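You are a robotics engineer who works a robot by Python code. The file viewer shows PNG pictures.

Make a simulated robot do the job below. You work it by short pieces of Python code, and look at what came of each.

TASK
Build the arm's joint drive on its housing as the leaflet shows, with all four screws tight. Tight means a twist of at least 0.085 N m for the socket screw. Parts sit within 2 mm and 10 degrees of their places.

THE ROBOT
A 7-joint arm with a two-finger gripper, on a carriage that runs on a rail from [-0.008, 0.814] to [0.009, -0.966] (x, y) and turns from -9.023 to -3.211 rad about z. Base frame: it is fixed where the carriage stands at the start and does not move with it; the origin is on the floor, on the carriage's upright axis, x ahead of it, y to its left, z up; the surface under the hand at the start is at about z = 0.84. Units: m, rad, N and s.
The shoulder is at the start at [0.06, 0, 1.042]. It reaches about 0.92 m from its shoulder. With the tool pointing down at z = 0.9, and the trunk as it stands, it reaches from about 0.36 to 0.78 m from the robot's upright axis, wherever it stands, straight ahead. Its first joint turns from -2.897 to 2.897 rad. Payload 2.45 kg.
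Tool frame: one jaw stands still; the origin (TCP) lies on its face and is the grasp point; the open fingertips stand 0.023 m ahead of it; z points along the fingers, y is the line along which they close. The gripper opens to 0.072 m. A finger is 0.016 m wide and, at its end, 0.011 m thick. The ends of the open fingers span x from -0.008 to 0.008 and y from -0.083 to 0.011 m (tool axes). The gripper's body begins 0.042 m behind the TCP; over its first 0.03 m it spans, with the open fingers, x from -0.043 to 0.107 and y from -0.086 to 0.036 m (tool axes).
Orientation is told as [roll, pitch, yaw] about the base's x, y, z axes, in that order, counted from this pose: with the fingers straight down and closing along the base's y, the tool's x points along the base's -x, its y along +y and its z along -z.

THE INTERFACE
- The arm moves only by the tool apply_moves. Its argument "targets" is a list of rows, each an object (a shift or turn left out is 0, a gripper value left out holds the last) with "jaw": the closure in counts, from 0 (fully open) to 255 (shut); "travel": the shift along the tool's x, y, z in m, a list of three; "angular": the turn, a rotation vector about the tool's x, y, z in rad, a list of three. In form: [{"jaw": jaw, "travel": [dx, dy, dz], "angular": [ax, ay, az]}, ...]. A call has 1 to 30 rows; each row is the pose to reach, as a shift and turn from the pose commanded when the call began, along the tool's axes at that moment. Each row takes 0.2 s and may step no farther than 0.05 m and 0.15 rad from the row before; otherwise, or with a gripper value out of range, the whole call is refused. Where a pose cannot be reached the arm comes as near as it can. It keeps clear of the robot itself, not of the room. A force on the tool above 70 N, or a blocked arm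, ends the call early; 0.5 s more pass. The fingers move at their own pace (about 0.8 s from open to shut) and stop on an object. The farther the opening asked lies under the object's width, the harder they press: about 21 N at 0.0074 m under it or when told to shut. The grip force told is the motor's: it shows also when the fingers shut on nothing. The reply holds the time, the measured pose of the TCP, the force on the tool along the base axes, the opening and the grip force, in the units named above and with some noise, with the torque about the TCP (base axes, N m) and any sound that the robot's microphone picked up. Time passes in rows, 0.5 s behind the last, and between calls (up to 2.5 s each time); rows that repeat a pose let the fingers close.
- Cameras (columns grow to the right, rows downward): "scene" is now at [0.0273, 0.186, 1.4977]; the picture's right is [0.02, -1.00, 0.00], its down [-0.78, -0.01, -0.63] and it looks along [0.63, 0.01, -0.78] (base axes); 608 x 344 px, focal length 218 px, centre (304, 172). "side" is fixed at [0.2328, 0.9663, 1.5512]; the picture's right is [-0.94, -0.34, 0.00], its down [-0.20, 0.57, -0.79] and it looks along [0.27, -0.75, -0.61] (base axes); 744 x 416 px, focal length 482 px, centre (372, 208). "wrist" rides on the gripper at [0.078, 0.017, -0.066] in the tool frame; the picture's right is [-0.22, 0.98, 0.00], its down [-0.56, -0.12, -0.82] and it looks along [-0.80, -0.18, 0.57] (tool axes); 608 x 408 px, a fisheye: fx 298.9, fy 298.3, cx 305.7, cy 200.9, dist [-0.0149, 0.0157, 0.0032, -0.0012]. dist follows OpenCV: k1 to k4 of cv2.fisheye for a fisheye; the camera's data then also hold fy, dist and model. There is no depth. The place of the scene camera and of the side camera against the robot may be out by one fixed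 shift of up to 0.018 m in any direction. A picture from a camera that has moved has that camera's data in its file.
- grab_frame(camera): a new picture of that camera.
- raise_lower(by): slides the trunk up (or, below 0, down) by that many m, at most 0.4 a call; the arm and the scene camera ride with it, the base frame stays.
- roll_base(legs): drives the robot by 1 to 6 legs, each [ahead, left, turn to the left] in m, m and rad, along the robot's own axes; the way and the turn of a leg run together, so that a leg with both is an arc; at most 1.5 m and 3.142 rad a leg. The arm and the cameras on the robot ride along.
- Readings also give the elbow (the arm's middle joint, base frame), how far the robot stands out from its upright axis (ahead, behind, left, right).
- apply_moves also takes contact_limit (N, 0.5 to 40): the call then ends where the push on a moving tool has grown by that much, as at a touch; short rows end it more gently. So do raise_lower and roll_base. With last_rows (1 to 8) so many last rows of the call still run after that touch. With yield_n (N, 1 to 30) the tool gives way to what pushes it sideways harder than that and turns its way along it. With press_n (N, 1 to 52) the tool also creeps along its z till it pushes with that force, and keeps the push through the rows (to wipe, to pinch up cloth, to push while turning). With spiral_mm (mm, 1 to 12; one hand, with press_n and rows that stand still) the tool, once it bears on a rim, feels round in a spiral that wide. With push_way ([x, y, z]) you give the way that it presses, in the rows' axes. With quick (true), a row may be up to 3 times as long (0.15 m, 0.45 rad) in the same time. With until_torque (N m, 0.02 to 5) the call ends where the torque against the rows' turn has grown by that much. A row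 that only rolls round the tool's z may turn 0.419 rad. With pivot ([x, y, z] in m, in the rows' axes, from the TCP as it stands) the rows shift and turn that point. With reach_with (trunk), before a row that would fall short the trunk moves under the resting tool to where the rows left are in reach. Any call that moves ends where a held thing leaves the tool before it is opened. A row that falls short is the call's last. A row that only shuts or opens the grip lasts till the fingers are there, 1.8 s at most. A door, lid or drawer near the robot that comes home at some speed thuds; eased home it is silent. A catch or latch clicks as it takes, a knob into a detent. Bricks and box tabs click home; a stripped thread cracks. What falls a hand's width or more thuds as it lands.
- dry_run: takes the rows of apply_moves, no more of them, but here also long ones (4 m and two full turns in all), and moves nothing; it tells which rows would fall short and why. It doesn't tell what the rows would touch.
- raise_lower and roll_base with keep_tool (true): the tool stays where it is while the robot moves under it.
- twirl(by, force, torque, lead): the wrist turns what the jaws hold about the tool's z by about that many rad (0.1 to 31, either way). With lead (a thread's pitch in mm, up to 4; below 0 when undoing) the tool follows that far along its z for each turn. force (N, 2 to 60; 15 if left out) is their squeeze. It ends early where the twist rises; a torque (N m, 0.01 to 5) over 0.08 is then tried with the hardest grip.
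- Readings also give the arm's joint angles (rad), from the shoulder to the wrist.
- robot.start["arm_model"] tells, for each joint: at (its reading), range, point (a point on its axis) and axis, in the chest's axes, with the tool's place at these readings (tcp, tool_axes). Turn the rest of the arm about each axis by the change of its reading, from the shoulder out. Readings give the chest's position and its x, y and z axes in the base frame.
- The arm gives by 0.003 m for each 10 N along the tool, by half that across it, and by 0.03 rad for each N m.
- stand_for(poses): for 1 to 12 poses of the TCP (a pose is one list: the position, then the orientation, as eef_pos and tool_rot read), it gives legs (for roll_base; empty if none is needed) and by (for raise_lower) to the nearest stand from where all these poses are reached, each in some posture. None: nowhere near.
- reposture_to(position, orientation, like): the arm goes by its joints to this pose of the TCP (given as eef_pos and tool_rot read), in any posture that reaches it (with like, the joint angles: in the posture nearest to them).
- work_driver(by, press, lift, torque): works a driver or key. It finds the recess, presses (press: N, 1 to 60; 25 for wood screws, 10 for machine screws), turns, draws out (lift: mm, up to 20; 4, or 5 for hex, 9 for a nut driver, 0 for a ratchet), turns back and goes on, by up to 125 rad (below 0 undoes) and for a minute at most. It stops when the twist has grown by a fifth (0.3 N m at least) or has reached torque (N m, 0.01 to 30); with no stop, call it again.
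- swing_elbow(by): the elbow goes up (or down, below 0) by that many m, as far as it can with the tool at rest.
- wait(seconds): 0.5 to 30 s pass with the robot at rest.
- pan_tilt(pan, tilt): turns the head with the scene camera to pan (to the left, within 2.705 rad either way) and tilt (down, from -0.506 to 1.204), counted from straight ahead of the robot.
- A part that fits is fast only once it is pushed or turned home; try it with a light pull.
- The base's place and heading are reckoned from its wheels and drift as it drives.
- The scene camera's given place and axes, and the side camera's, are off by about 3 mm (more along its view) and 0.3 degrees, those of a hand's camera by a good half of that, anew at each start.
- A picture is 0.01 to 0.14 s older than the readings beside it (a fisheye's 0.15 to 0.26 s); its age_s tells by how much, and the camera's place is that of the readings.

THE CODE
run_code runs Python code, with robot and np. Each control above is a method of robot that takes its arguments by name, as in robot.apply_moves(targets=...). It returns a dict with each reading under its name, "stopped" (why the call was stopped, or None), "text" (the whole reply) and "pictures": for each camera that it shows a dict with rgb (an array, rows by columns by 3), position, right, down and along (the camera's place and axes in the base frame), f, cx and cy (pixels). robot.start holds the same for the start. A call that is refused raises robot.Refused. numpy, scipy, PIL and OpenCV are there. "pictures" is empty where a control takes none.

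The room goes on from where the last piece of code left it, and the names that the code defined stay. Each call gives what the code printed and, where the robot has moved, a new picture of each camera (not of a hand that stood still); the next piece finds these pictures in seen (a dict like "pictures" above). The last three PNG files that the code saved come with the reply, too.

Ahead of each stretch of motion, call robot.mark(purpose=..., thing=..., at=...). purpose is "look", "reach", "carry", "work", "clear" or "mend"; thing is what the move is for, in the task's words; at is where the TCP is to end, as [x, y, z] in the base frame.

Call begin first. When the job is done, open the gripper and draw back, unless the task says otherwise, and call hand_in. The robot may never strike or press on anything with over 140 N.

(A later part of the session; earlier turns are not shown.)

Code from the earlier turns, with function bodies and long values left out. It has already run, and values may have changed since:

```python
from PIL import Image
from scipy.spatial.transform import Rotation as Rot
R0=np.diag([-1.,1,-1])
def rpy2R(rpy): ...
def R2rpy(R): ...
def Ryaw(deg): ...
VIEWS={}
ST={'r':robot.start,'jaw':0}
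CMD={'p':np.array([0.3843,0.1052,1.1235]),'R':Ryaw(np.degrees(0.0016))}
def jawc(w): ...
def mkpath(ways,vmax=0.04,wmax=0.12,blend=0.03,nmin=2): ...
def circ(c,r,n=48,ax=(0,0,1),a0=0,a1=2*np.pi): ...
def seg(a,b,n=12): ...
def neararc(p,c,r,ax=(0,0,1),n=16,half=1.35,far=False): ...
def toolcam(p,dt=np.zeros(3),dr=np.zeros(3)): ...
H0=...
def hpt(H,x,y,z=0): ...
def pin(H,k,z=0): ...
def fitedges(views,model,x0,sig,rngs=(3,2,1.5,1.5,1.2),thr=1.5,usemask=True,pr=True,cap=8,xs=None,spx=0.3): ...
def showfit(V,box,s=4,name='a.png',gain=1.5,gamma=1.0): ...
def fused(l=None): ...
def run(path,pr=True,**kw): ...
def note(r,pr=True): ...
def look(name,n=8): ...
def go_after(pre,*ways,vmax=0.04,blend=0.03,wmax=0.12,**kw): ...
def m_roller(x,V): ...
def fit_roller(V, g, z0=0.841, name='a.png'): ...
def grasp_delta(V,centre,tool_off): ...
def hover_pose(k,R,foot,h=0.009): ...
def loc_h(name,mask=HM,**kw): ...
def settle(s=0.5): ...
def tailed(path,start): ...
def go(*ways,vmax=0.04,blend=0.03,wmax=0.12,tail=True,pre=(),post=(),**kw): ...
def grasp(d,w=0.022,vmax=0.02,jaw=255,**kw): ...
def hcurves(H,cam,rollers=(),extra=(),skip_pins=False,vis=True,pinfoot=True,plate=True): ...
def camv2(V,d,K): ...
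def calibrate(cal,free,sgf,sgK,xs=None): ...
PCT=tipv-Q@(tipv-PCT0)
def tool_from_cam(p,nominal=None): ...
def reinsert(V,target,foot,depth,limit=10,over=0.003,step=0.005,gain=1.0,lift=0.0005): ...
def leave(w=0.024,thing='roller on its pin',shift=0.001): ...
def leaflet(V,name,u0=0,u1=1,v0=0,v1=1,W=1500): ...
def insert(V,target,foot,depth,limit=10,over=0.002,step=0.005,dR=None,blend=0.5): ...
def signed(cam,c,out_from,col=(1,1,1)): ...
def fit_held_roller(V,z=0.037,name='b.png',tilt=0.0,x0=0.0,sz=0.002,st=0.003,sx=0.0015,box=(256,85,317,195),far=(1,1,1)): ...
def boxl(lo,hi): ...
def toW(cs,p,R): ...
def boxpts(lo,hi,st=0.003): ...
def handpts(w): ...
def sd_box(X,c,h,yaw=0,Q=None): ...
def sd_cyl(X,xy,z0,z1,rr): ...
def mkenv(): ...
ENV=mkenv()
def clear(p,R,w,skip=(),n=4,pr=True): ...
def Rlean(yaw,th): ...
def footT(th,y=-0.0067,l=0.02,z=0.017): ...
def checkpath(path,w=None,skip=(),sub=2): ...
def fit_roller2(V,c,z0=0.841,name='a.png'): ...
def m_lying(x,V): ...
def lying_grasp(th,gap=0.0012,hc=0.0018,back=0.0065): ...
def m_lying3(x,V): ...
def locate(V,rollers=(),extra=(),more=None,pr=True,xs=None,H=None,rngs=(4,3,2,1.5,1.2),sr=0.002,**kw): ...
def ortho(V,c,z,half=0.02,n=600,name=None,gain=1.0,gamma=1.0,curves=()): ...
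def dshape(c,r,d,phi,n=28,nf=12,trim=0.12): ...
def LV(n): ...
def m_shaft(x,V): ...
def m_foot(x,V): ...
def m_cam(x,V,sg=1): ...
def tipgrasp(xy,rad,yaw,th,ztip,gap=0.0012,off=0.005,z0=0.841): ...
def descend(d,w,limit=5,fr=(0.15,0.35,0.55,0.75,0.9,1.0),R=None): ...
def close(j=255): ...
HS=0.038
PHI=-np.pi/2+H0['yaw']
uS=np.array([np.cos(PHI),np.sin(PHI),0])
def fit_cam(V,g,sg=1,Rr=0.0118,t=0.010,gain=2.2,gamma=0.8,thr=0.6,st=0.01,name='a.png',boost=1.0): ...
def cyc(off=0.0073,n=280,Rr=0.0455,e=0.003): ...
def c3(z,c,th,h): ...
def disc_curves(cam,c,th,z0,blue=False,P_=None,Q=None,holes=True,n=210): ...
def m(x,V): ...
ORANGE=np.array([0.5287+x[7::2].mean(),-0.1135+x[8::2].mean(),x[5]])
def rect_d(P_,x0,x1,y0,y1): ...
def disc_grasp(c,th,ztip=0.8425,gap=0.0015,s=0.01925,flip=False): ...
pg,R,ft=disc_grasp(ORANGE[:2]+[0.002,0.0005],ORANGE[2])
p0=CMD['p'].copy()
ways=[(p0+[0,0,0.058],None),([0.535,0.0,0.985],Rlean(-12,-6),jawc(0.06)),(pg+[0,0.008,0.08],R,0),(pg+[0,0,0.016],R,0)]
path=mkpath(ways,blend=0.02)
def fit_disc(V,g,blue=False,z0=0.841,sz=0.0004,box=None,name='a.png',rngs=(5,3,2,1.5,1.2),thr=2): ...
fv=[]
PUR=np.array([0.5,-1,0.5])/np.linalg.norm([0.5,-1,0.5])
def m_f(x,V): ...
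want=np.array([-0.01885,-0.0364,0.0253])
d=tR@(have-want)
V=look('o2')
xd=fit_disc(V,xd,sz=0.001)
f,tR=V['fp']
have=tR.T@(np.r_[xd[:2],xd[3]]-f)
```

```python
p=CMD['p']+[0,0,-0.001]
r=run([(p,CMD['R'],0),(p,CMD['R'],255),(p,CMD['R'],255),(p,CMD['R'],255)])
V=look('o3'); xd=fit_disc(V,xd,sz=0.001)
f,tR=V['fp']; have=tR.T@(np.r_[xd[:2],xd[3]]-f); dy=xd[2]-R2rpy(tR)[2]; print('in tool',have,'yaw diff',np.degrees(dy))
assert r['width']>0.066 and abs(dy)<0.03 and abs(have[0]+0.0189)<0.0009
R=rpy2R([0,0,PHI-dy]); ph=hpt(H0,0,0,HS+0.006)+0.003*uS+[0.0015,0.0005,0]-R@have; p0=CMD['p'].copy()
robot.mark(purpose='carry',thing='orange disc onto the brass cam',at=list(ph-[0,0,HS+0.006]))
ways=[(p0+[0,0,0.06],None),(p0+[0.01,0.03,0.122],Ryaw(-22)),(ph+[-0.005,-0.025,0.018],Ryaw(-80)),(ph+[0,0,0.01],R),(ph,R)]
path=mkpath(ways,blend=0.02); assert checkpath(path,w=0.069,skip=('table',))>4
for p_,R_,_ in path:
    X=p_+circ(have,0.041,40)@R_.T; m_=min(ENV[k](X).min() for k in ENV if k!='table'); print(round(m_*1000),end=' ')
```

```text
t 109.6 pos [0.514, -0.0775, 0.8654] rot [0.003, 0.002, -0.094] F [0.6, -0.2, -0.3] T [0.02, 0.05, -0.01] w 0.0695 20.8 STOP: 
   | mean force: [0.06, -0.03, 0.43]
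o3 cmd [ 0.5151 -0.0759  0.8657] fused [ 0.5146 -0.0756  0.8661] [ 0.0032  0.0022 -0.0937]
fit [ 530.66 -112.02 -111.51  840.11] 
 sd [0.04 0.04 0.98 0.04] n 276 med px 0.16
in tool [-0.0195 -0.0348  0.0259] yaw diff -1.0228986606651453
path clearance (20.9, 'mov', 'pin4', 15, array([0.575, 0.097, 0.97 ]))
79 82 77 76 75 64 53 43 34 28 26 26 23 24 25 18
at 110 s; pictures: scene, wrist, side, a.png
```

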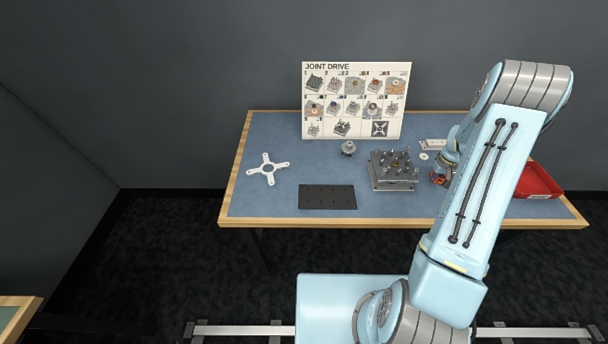

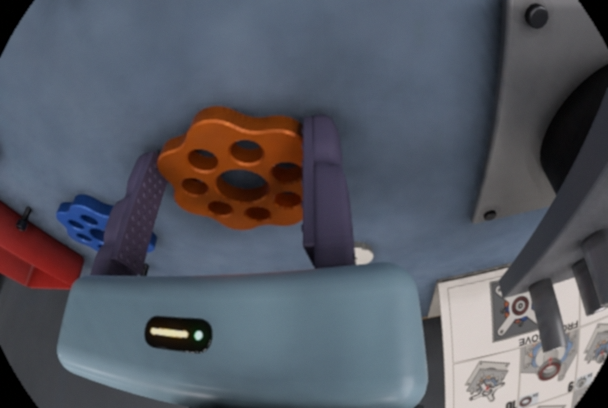

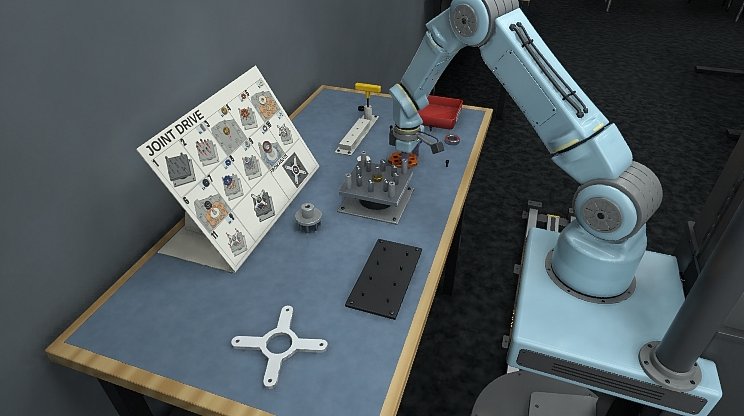

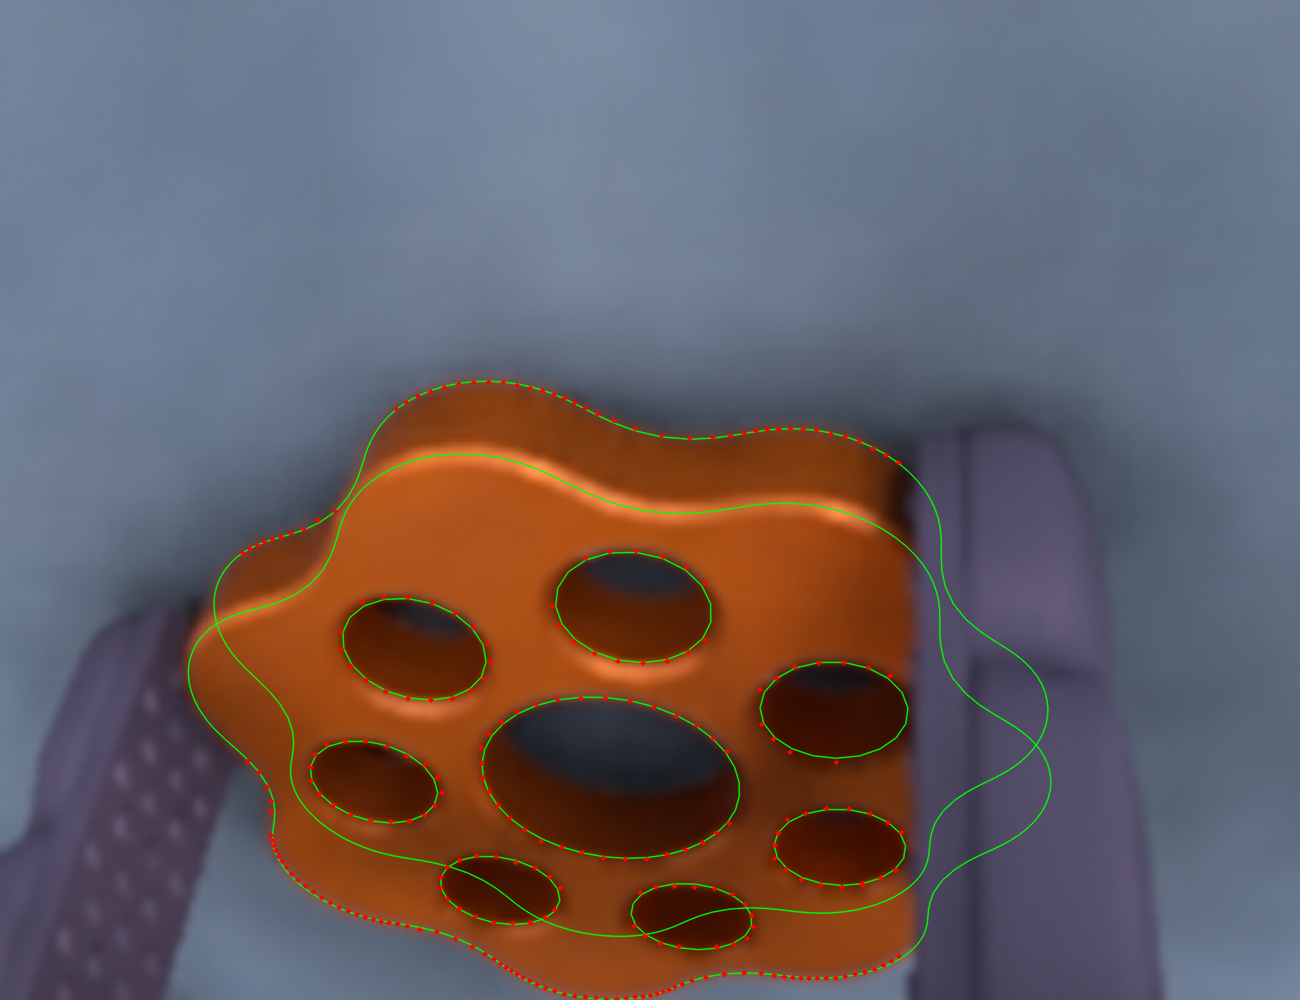

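```python
R=rpy2R([0,0,PHI-dy*0.6+0.003]); ph=hpt(H0,0,0,HS+0.004)+0.003*uS+[0.0015,0.0005,0]-R@have
ways=[(p0+[0,0,0.06],None),(p0+[0.01,0.03,0.122],Ryaw(-22)),(ph+[-0.005,-0.025,0.02],Ryaw(-80)),(ph+[0,0,0.012],R),(ph,R)]
r=go(*ways,blend=0.02); settle()
DM=[[150,140],[205,98],[300,105],[345,130],[345,240],[150,240]]
def rtops(cam,ks=range(8)): return [neararc(cam,pin(H0,k,0.0257),0.0067,far=True,half=1.4,n=12) for k in ks]
V=loc_h('o4',mask=DM,sr=0.004)
def fit_held_disc(V,g,blue=False,name='b.png'):
    T=toolcam(V); T.pop('gm',None); T.pop('sm',None)
    # a level frame with z up: (X,Y,Z)=(-x,y,-z) of the tool
    W_=dict(T); W_['position']=R0@T['position']
    for k in ('right','down','along'): W_[k]=R0@T[k]
    def m(x,V): return disc_curves(V,x[:2],x[2],x[3],blue,Q=Rot.from_rotvec([x[4],x[5],0]).as_matrix())
    x=fitedges([W_],m,[-g[0],g[1],g[3],-g[2],0,0],[0.001,0.001,0.02,0.001,0.004,0.02],rngs=(3,2,1.5,1.2),thr=2,cap=10)
    showfit(W_,(120,30,380,240),s=5,gain=1.2,name=name); return np.array([-x[0],x[1],-x[3]]),x[2],x[4:]
have,dy,tl=fit_held_disc(V,[*have,dy])
tp,tR=V['tool']; print('disc centre - target',tp+tR@have-(hpt(H0,0,0,0.026)+0.003*uS),'disc yaw err',np.degrees(R2rpy(tR)[2]+dy-PHI),'tilt',np.degrees(tl),np.degrees(R2rpy(tR)[:2]))
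```

```text
t 113.5 pos [0.5751, 0.0966, 0.9673] rot [0.0, 0.0, -1.551] F [-0.1, 0.5, -0.6] T [0.05, -0.04, 0.01] w 0.0695 20.7 STOP: 
t 114.0 pos [0.5751, 0.0962, 0.9676] rot [0.002, 0.0, -1.551] F [-0.3, -0.4, -0.1] T [0.03, -0.02, 0.01] w 0.0695 20.5 STOP: 
   | mean force: [-0.01, -0.1, -0.83]
o4 cmd [0.5746 0.0967 0.9684] fused [0.5751 0.0967 0.9686] [ 0.0019 -0.0007 -1.5504]
fit [-0.67 -1.75 -0.56  2.6   6.58 -3.34] 
 sd [0.1  0.09 0.1  0.81 0.73 0.43] n 246 med px 0.33
tool in housing frame [0.5738 0.0951 0.968 ] [-0.0046  0.002  -1.5538]
cmd-vis [0.0009 0.0016 0.0004]
fit [ 19.   -34.51 -20.95 -25.41  -5.05  -2.35] 
 sd [0.09 0.06 1.39 0.08 1.23 1.12] n 241 med px 0.26
disc centre - target [ 0.0007 -0.0004  0.0162] disc yaw err -0.7414312362526212 tilt [-0.2893 -0.1348] [-0.2659  0.1136]
at 114 s; pictures: scene, wrist, side, a.png, b.png
```

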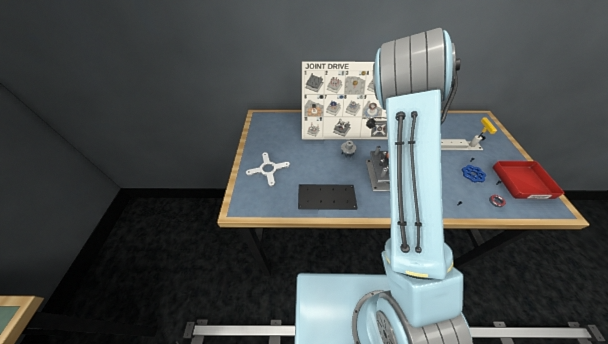

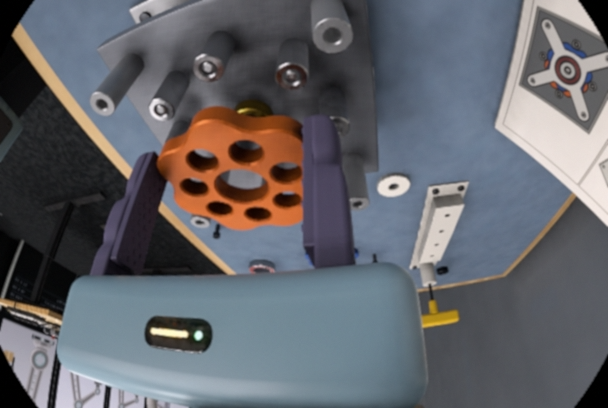

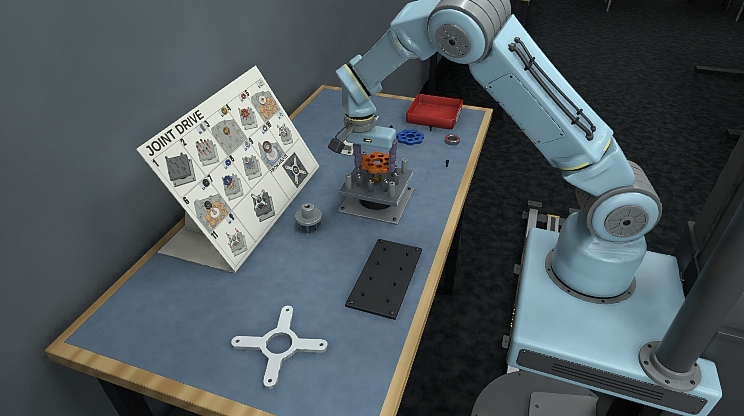

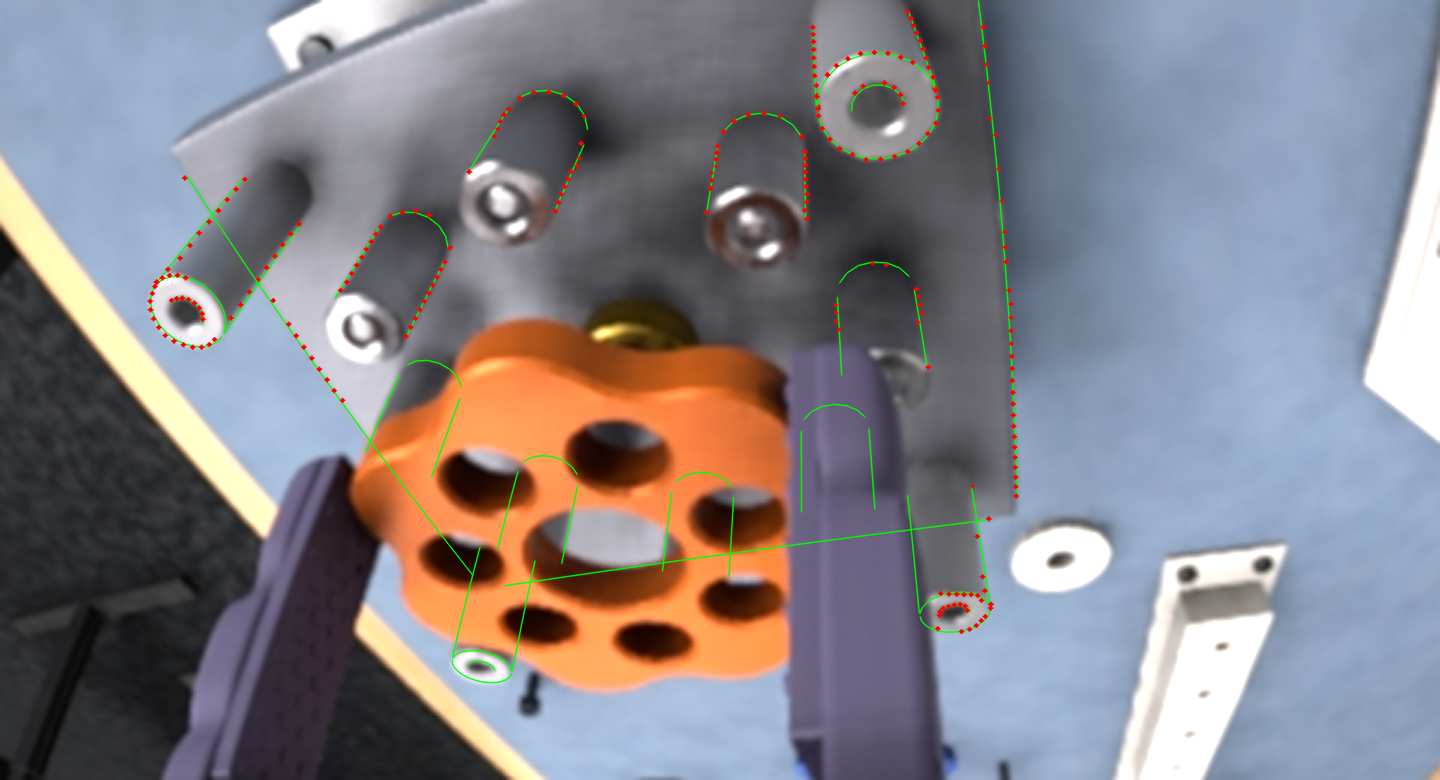

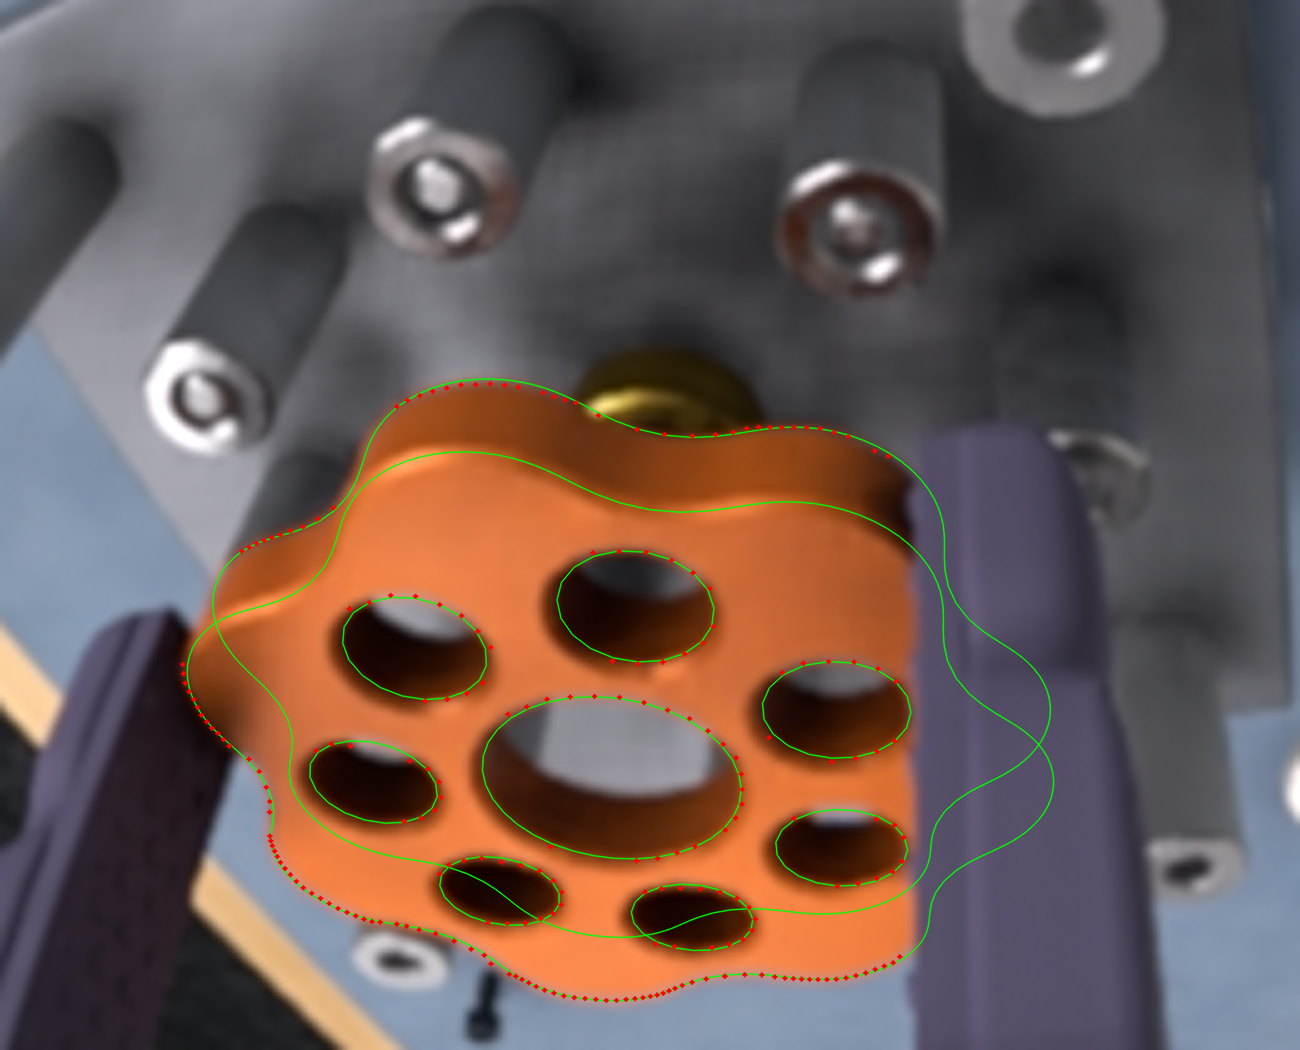

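```python
have=np.array([-0.01925,-0.03465,0.02565]); dy=np.radians(-1.1)
def nudge(V,target,foot,dz,dyaw=0.0,limit=3,fr=(0.2,0.5,0.8,0.95,1,1),gain=1.0):
    tp,tR=V['tool']; d=np.array(target)-(tp+tR@np.array(foot)); gap=-d[2]; d[2]=0; d*=gain; print('shift',d,'gap',gap)
    Q=Rot.from_euler('z',dyaw).as_matrix(); R=Q@CMD['R']; d=d+CMD['R']@np.array(foot)-R@np.array(foot); d[2]=0; p0=CMD['p'].copy()
    return run([(p0+d*min(1,f*2)-[0,0,dz*f],R,ST['jaw']) for f in fr],contact_limit=limit)
tgt=hpt(H0,0,0,0.026)+0.003*uS
r=nudge(V,tgt,have,0.013,np.radians(0.35)); settle()
V=loc_h('o5',mask=DM,sr=0.004,xs=np.r_[-0.0008,-0.0015,-0.0003,0.003,0.005,-0.002])
tp,tR=V['tool']; print('disc centre - target',tp+tR@have-tgt,'disc yaw err',np.degrees(R2rpy(tR)[2]+dy-PHI))
def fingers_vs_rollers(V,w):
    tp,tR=V['tool']; out=[]
    for k in range(8):
        q=tR.T@(pin(H0,k,0.026)-tp)
        for y0,y1 in ((0,0.012),(-w-0.012,-w)):
            dd=rect_d(np.array([q[0]+1j*q[1]]),-0.008,0.008,y0,y1)[0]-0.007
            if dd<0.005: out.append((k,round(dd*1000,2)))
    print(out)
fingers_vs_rollers(V,0.0695)
```

```text
shift [-0.0006  0.0007  0.    ] gap 0.01593824153900869
t 115.6 pos [0.5745, 0.0944, 0.9548] rot [0.0, 0.0, -1.551] F [0.1, -0.2, 0.1] T [-0.01, -0.05, 0.04] w 0.0695 20.8 STOP: 
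t 116.1 pos [0.5745, 0.0945, 0.9547] rot [0.0, 0.0, -1.551] F [0.4, -0.1, -1.0] T [0.03, -0.02, 0.01] w 0.0695 20.7 STOP: 
   | mean force: [-0.04, -0.3, -1.04]
o5 cmd [0.5739 0.0976 0.9554] fused [0.5742 0.0967 0.9556] [ 0.0008  0.0003 -1.5509]
fit [-1.43 -2.04  0.04  2.97  1.21 -2.36] 
 sd [0.07 0.06 0.08 0.67 0.59 0.36] n 244 med px 0.29
tool in housing frame [0.5725 0.0949 0.9554] [-0.0004  0.0033 -1.5532]
cmd-vis [ 0.0014  0.0028 -0.0001]
disc centre - target [-0.0005 -0.0009  0.0032] disc yaw err -0.6101984537782801
[(0, np.float64(0.75)), (1, np.float64(1.66)), (3, np.float64(2.72)), (4, np.float64(-0.02))]
at 116 s; pictures: scene, wrist, side, a.png
```

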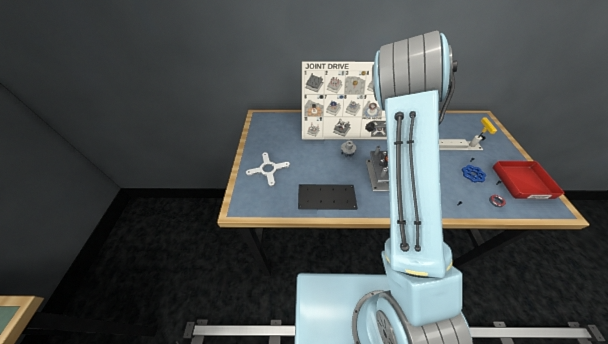

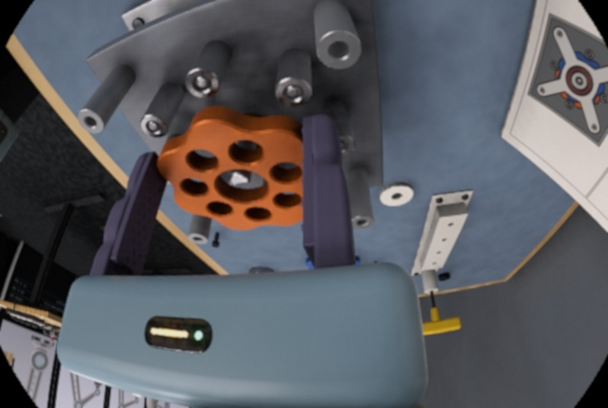

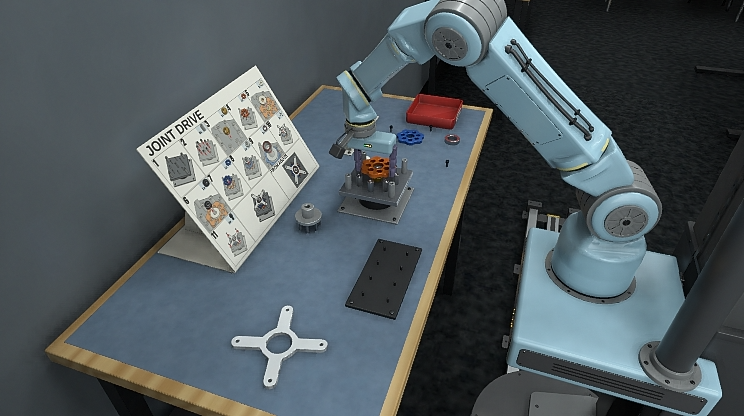

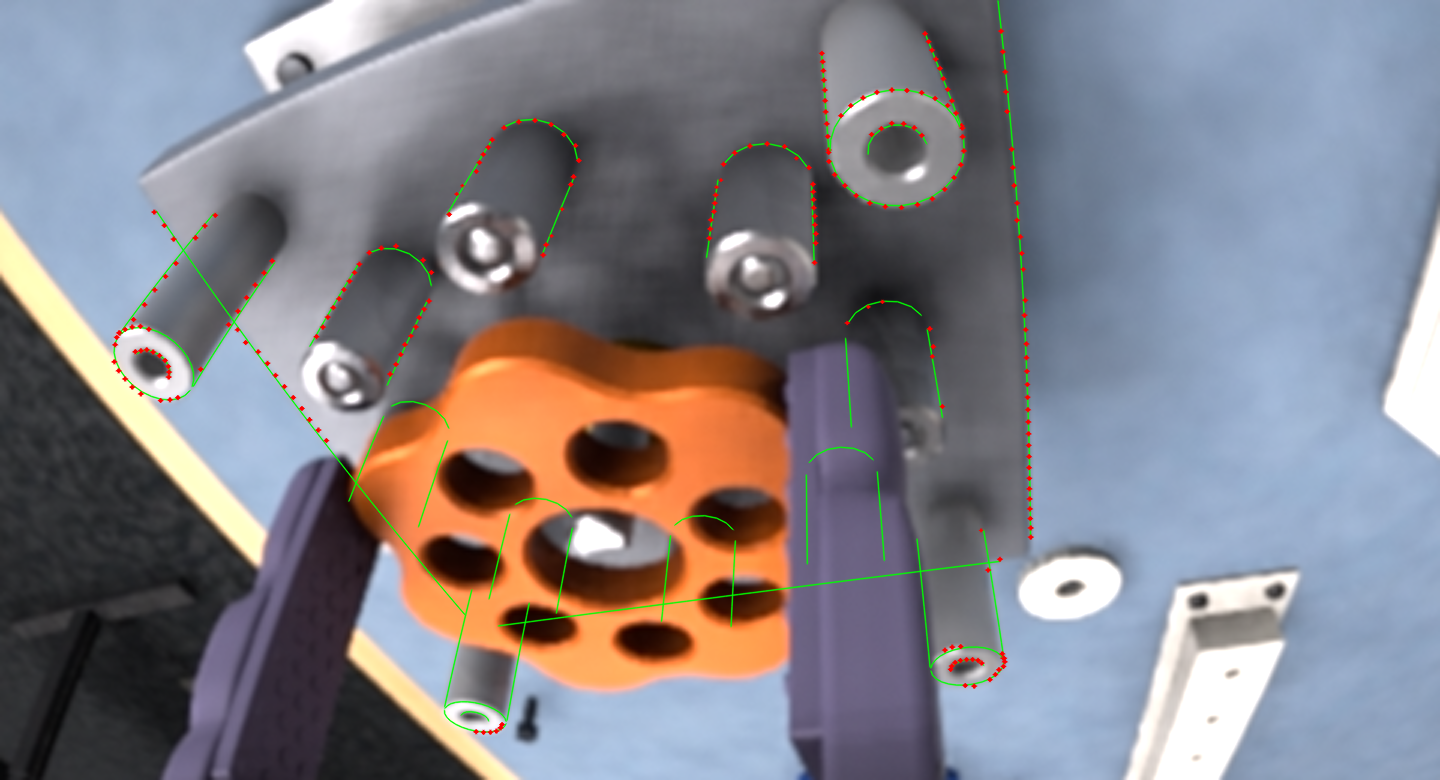

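```python
tp,tR=V['tool']; d=tgt-(tp+tR@have); gap=-d[2]; d=np.array([0.0004,0.0008,0]); p0=CMD['p'].copy(); z0=fused()[2]
zs=[0.001,0.0025,0.004,0.006,0.009,0.013,0.017,0.0195,0.022,0.025,0.028,0.0305]
r=run([(p0+d-[0,0,z_],CMD['R'],255) for z_ in zs],contact_limit=4); print('went',z0-fused()[2],'of',gap+0.026)
V=loc_h('o6',mask=DM,sr=0.004,xs=np.r_[-0.0012,-0.002,0,0.003,0.003,-0.002])
tp,tR=V['tool']; print('disc centre - target',tp+tR@have-tgt+[0,0,0.026],'disc yaw err',np.degrees(R2rpy(tR)[2]+dy-PHI)); fingers_vs_rollers(V,0.0695)
```

```text
t 119.3 pos [0.5758, 0.098, 0.9268] rot [0.001, 0.001, -1.543] F [-0.4, 0.4, -1.4] T [-0.02, -0.03, 0.0] w 0.0695 21.0 STOP: stopped in row 12: the force on the tool changed by as much as was asked; the commanded pose now lies on the row's line, as far along as the tool got
went 0.028652397864343815 of 0.029234281767656165
o6 cmd [0.5743 0.0984 0.9271] fused [0.5751 0.0993 0.9271] [ 0.0009  0.0012 -1.5426]
fit [-1.98 -2.05 -0.35  6.07 -0.11  0.92] 
 sd [0.06 0.08 0.08 1.33 0.53 0.36] n 176 med px 0.26
tool in housing frame [0.5732 0.0977 0.9263] [ 0.0011  0.0073 -1.5417]
cmd-vis [0.0011 0.0007 0.0008]
disc centre - target [ 0.0004  0.0016 -0.0001] disc yaw err 0.05151905674069926
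[(0, np.float64(3.58)), (1, np.float64(-0.75)), (3, np.float64(0.71)), (4, np.float64(1.75))]
at 119 s; pictures: scene, wrist, side, a.png
```

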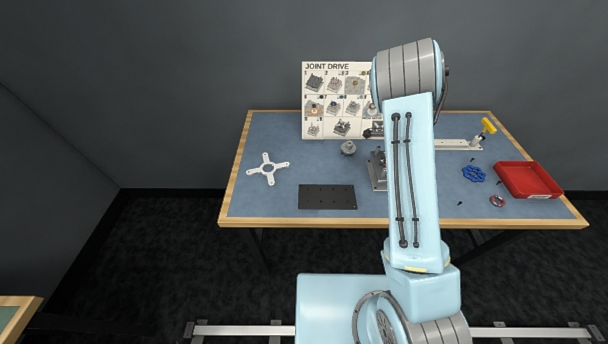

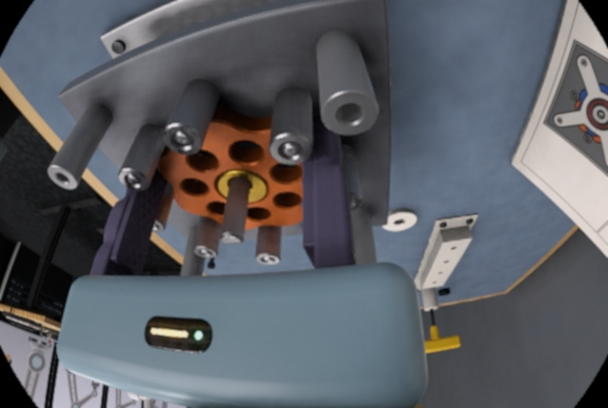

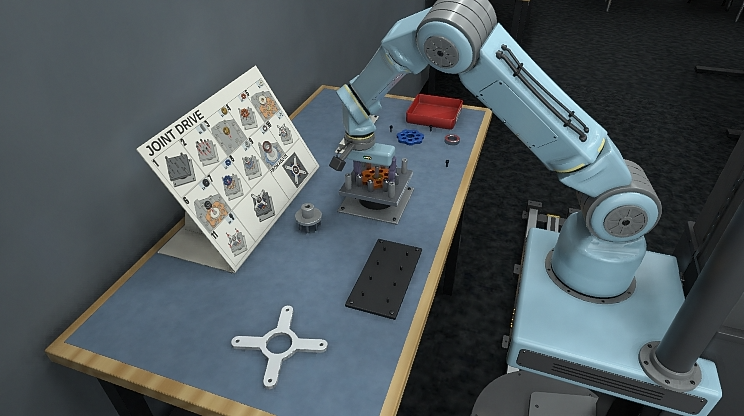

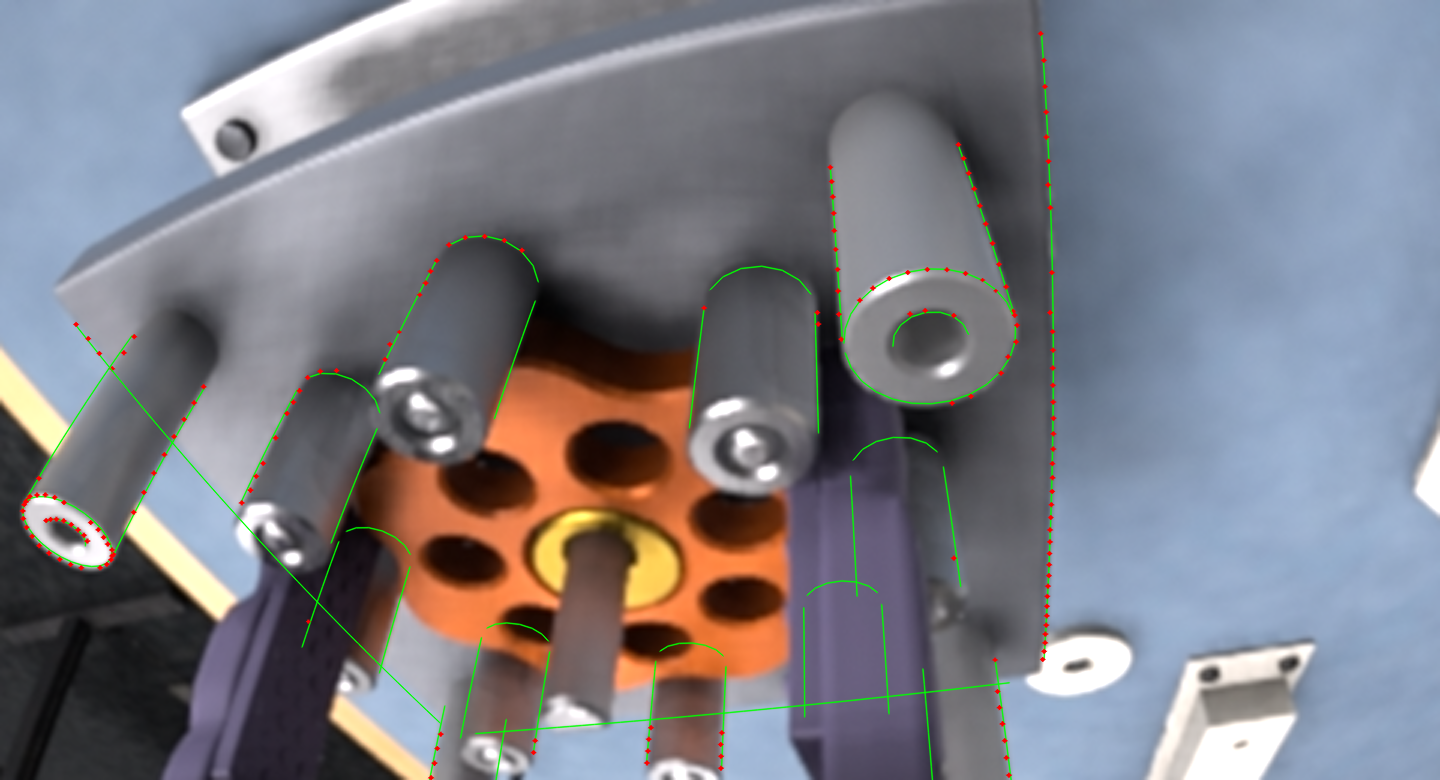

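```python
def m_ring(x,V):
    c=np.array([x[0],x[1],x[2]])
    return [neararc(V,c+[0,0,x[3]],x[4],far=True,half=1.5,n=30),neararc(V,c+[0,0,x[3]],x[4],half=1.5,n=30),neararc(V,c,x[4],half=1.1,n=20),circ(c+[0,0,x[3]],x[5],24)]
for n in ('o4','o5','i3b','h3b','i6','c1a'):
    Vq=LV(n); Vq['gm']=np.zeros((408,608),np.uint8); xw=fitedges([Vq],lambda x,V:[m_ring(x,V)[i] for i in (0,1,3)],[0.633,-0.082,0.841,0.003,0.016,0.0053],[0.003,0.003,0.00001,0.0001,0.002,0.001],rngs=(4,3,2,1.5,1.2),thr=3,cap=12)
ims=[ortho(VIEWS[n],[0.633,-0.082],0.844,0.025,500) for n in ('o5','i3b','i6','c1a','i8','h3b')]
Image.fromarray(np.vstack([np.hstack(ims[:3]),np.hstack(ims[3:])])).save('a.png')
leaflet(VIEWS['h6'],'b.png',0.3,1,0.05,0.7,1200)
```

```text
fit [631.79 -83.92 841.     3.    18.     4.91] 
 sd [0.07 0.16 0.01 0.1  0.06 0.1 ] n 84 med px 0.14
fit [632.27 -84.38 841.     3.    18.08   5.  ] 
 sd [0.07 0.17 0.01 0.1  0.06 0.1 ] n 84 med px 0.14
fit [634.02 -83.98 841.     3.    18.05   5.14] 
 sd [0.11 0.13 0.01 0.1  0.05 0.09] n 83 med px 0.15
fit [633.34 -83.04 841.     3.    18.05   4.98] 
 sd [0.09 0.11 0.01 0.1  0.05 0.09] n 82 med px 0.1
fit [634.98 -85.61 841.     3.01  18.22   4.48] 
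 sd [0.15 0.17 0.01 0.1  0.06 0.16] n 69 med px 0.22
fit [635.4  -83.94 841.     3.01  18.28   5.1 ] 
 sd [0.13 0.12 0.01 0.1  0.05 0.08] n 84 med px 0.16
at 119 s; pictures: a.png, b.png
```

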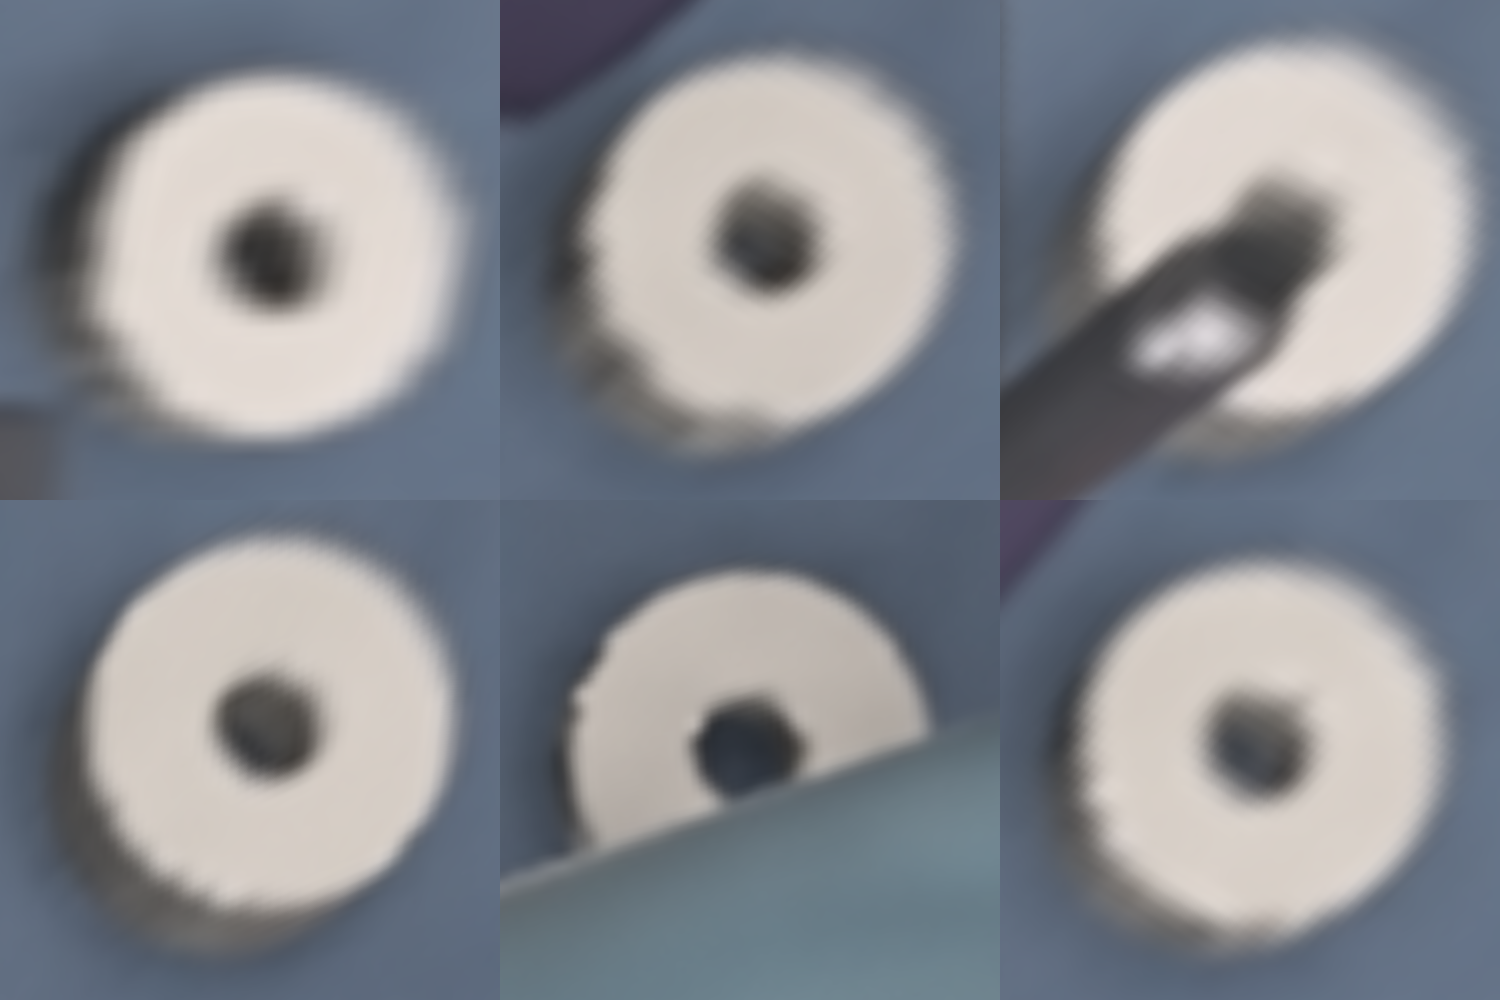

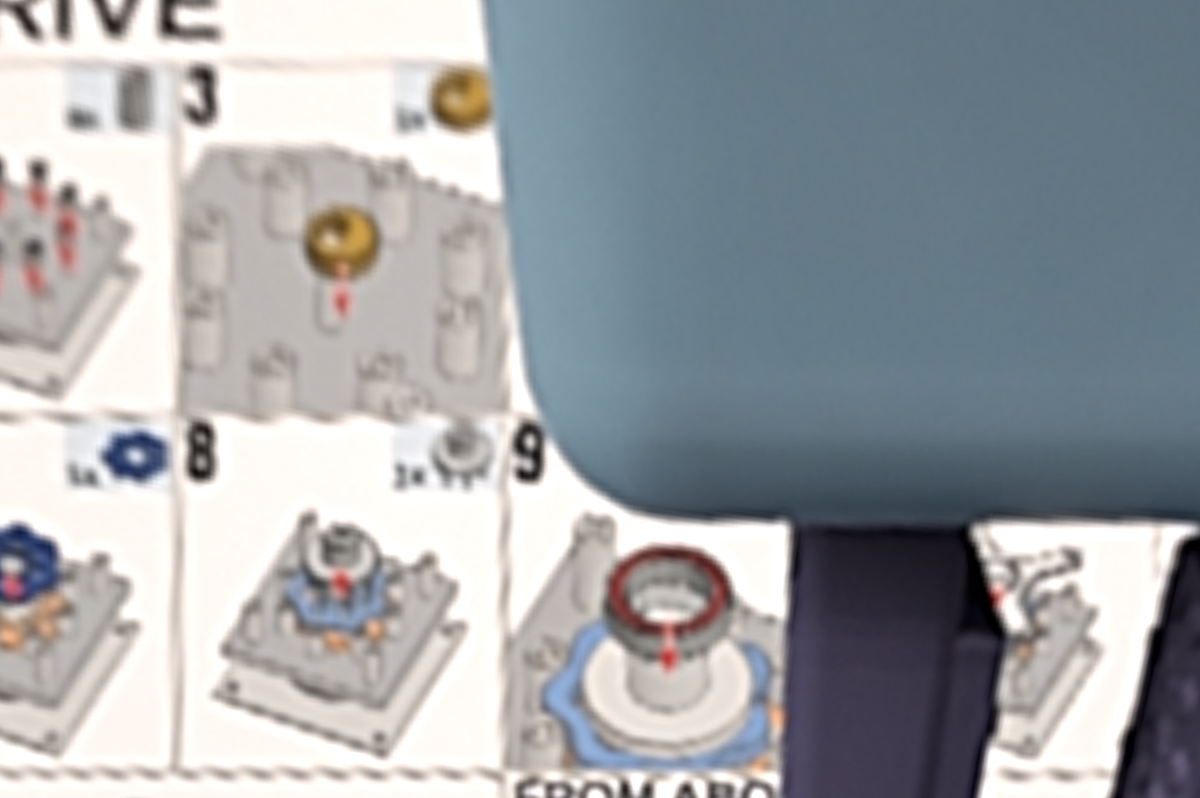

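```python
robot.mark(purpose='clear',thing='orange disc',at=list(CMD['p']+[0,0,0.045]))
p0=CMD['p'].copy(); R=CMD['R']; p1=p0+R[:,1]*0.001
r=run([(p0,R,0),(p1,R,0)])
r=run([(p1+[0,0,z_],R,0) for z_ in (0.003,0.008,0.014,0.02,0.027)],contact_limit=8)
assert not r['stopped']
R=Ryaw(-88.5); ftw=np.array([0,-0.0198,0.0236]); pg=np.array([0.6345,-0.0815,0.841])-R@ftw
robot.mark(purpose='reach',thing='white washer',at=list(pg))
ways=[(p1+[0,0,0.06],None),([0.63,-0.03,0.98],R,jawc(0.047)),(pg+[0,0.004,0.07],R),(pg+[0,0,0.013],R,jawc(0.046))]
ENV['block']=lambda X: sd_box(X,np.array([0.702,-0.215,0.85]),np.array([0.02,0.125,0.012]))
path=mkpath(ways,blend=0.02); assert checkpath(path,skip=('table',))>2
r=go(*ways,blend=0.02); settle()
V=look('w1')
xw=fitedges([V],m_ring,[0.6345,-0.0815,0.841,0.004,0.018,0.0053],[0.003,0.003,0.0003,0.001,0.0005,0.0005],rngs=(6,4,3,2,1.5,1.2),thr=3,cap=12)
showfit(V,(200,70,330,180),s=8,gain=1.1)
f,tR=V['fp']; have=tR.T@(xw[:3]-f); print(have)
```

```text
t 120.2 pos [0.5754, 0.0962, 0.9249] rot [0.001, 0.003, -1.543] F [-0.3, 0.0, -0.2] T [-0.03, 0.01, -0.01] w 0.0722 0.1 STOP: 
t 121.7 pos [0.5748, 0.097, 0.9531] rot [0.003, 0.003, -1.543] F [-0.1, 0.5, 0.9] T [0.0, -0.01, -0.01] w 0.0722 0.0 STOP: 
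path clearance (11.5, 'fix', 'pin1', 0, array([0.575, 0.098, 0.961]))
t 124.4 pos [0.6542, -0.0833, 0.8757] rot [-0.002, 0.0, -1.552] F [0.3, 0.4, 0.2] T [-0.02, 0.0, 0.05] w 0.0467 0.0 STOP: 
t 124.9 pos [0.6541, -0.0833, 0.8759] rot [-0.002, -0.002, -1.552] F [0.5, -0.6, -0.3] T [0.0, 0.0, -0.01] w 0.0467 0.0 STOP: 
   | mean force: [-0.22, -0.6, -0.52]
w1 cmd [ 0.6543 -0.081   0.8776] fused [ 0.6546 -0.0813  0.8771] [-0.0024 -0.0003 -1.5516]
fit [634.74 -82.14 841.     4.93  17.83   5.33] 
 sd [0.12 0.25 0.3  0.13 0.07 0.06] n 83 med px 0.15
[-0.0005 -0.0198  0.0362]
at 125 s; pictures: scene, wrist, side, a.png
```

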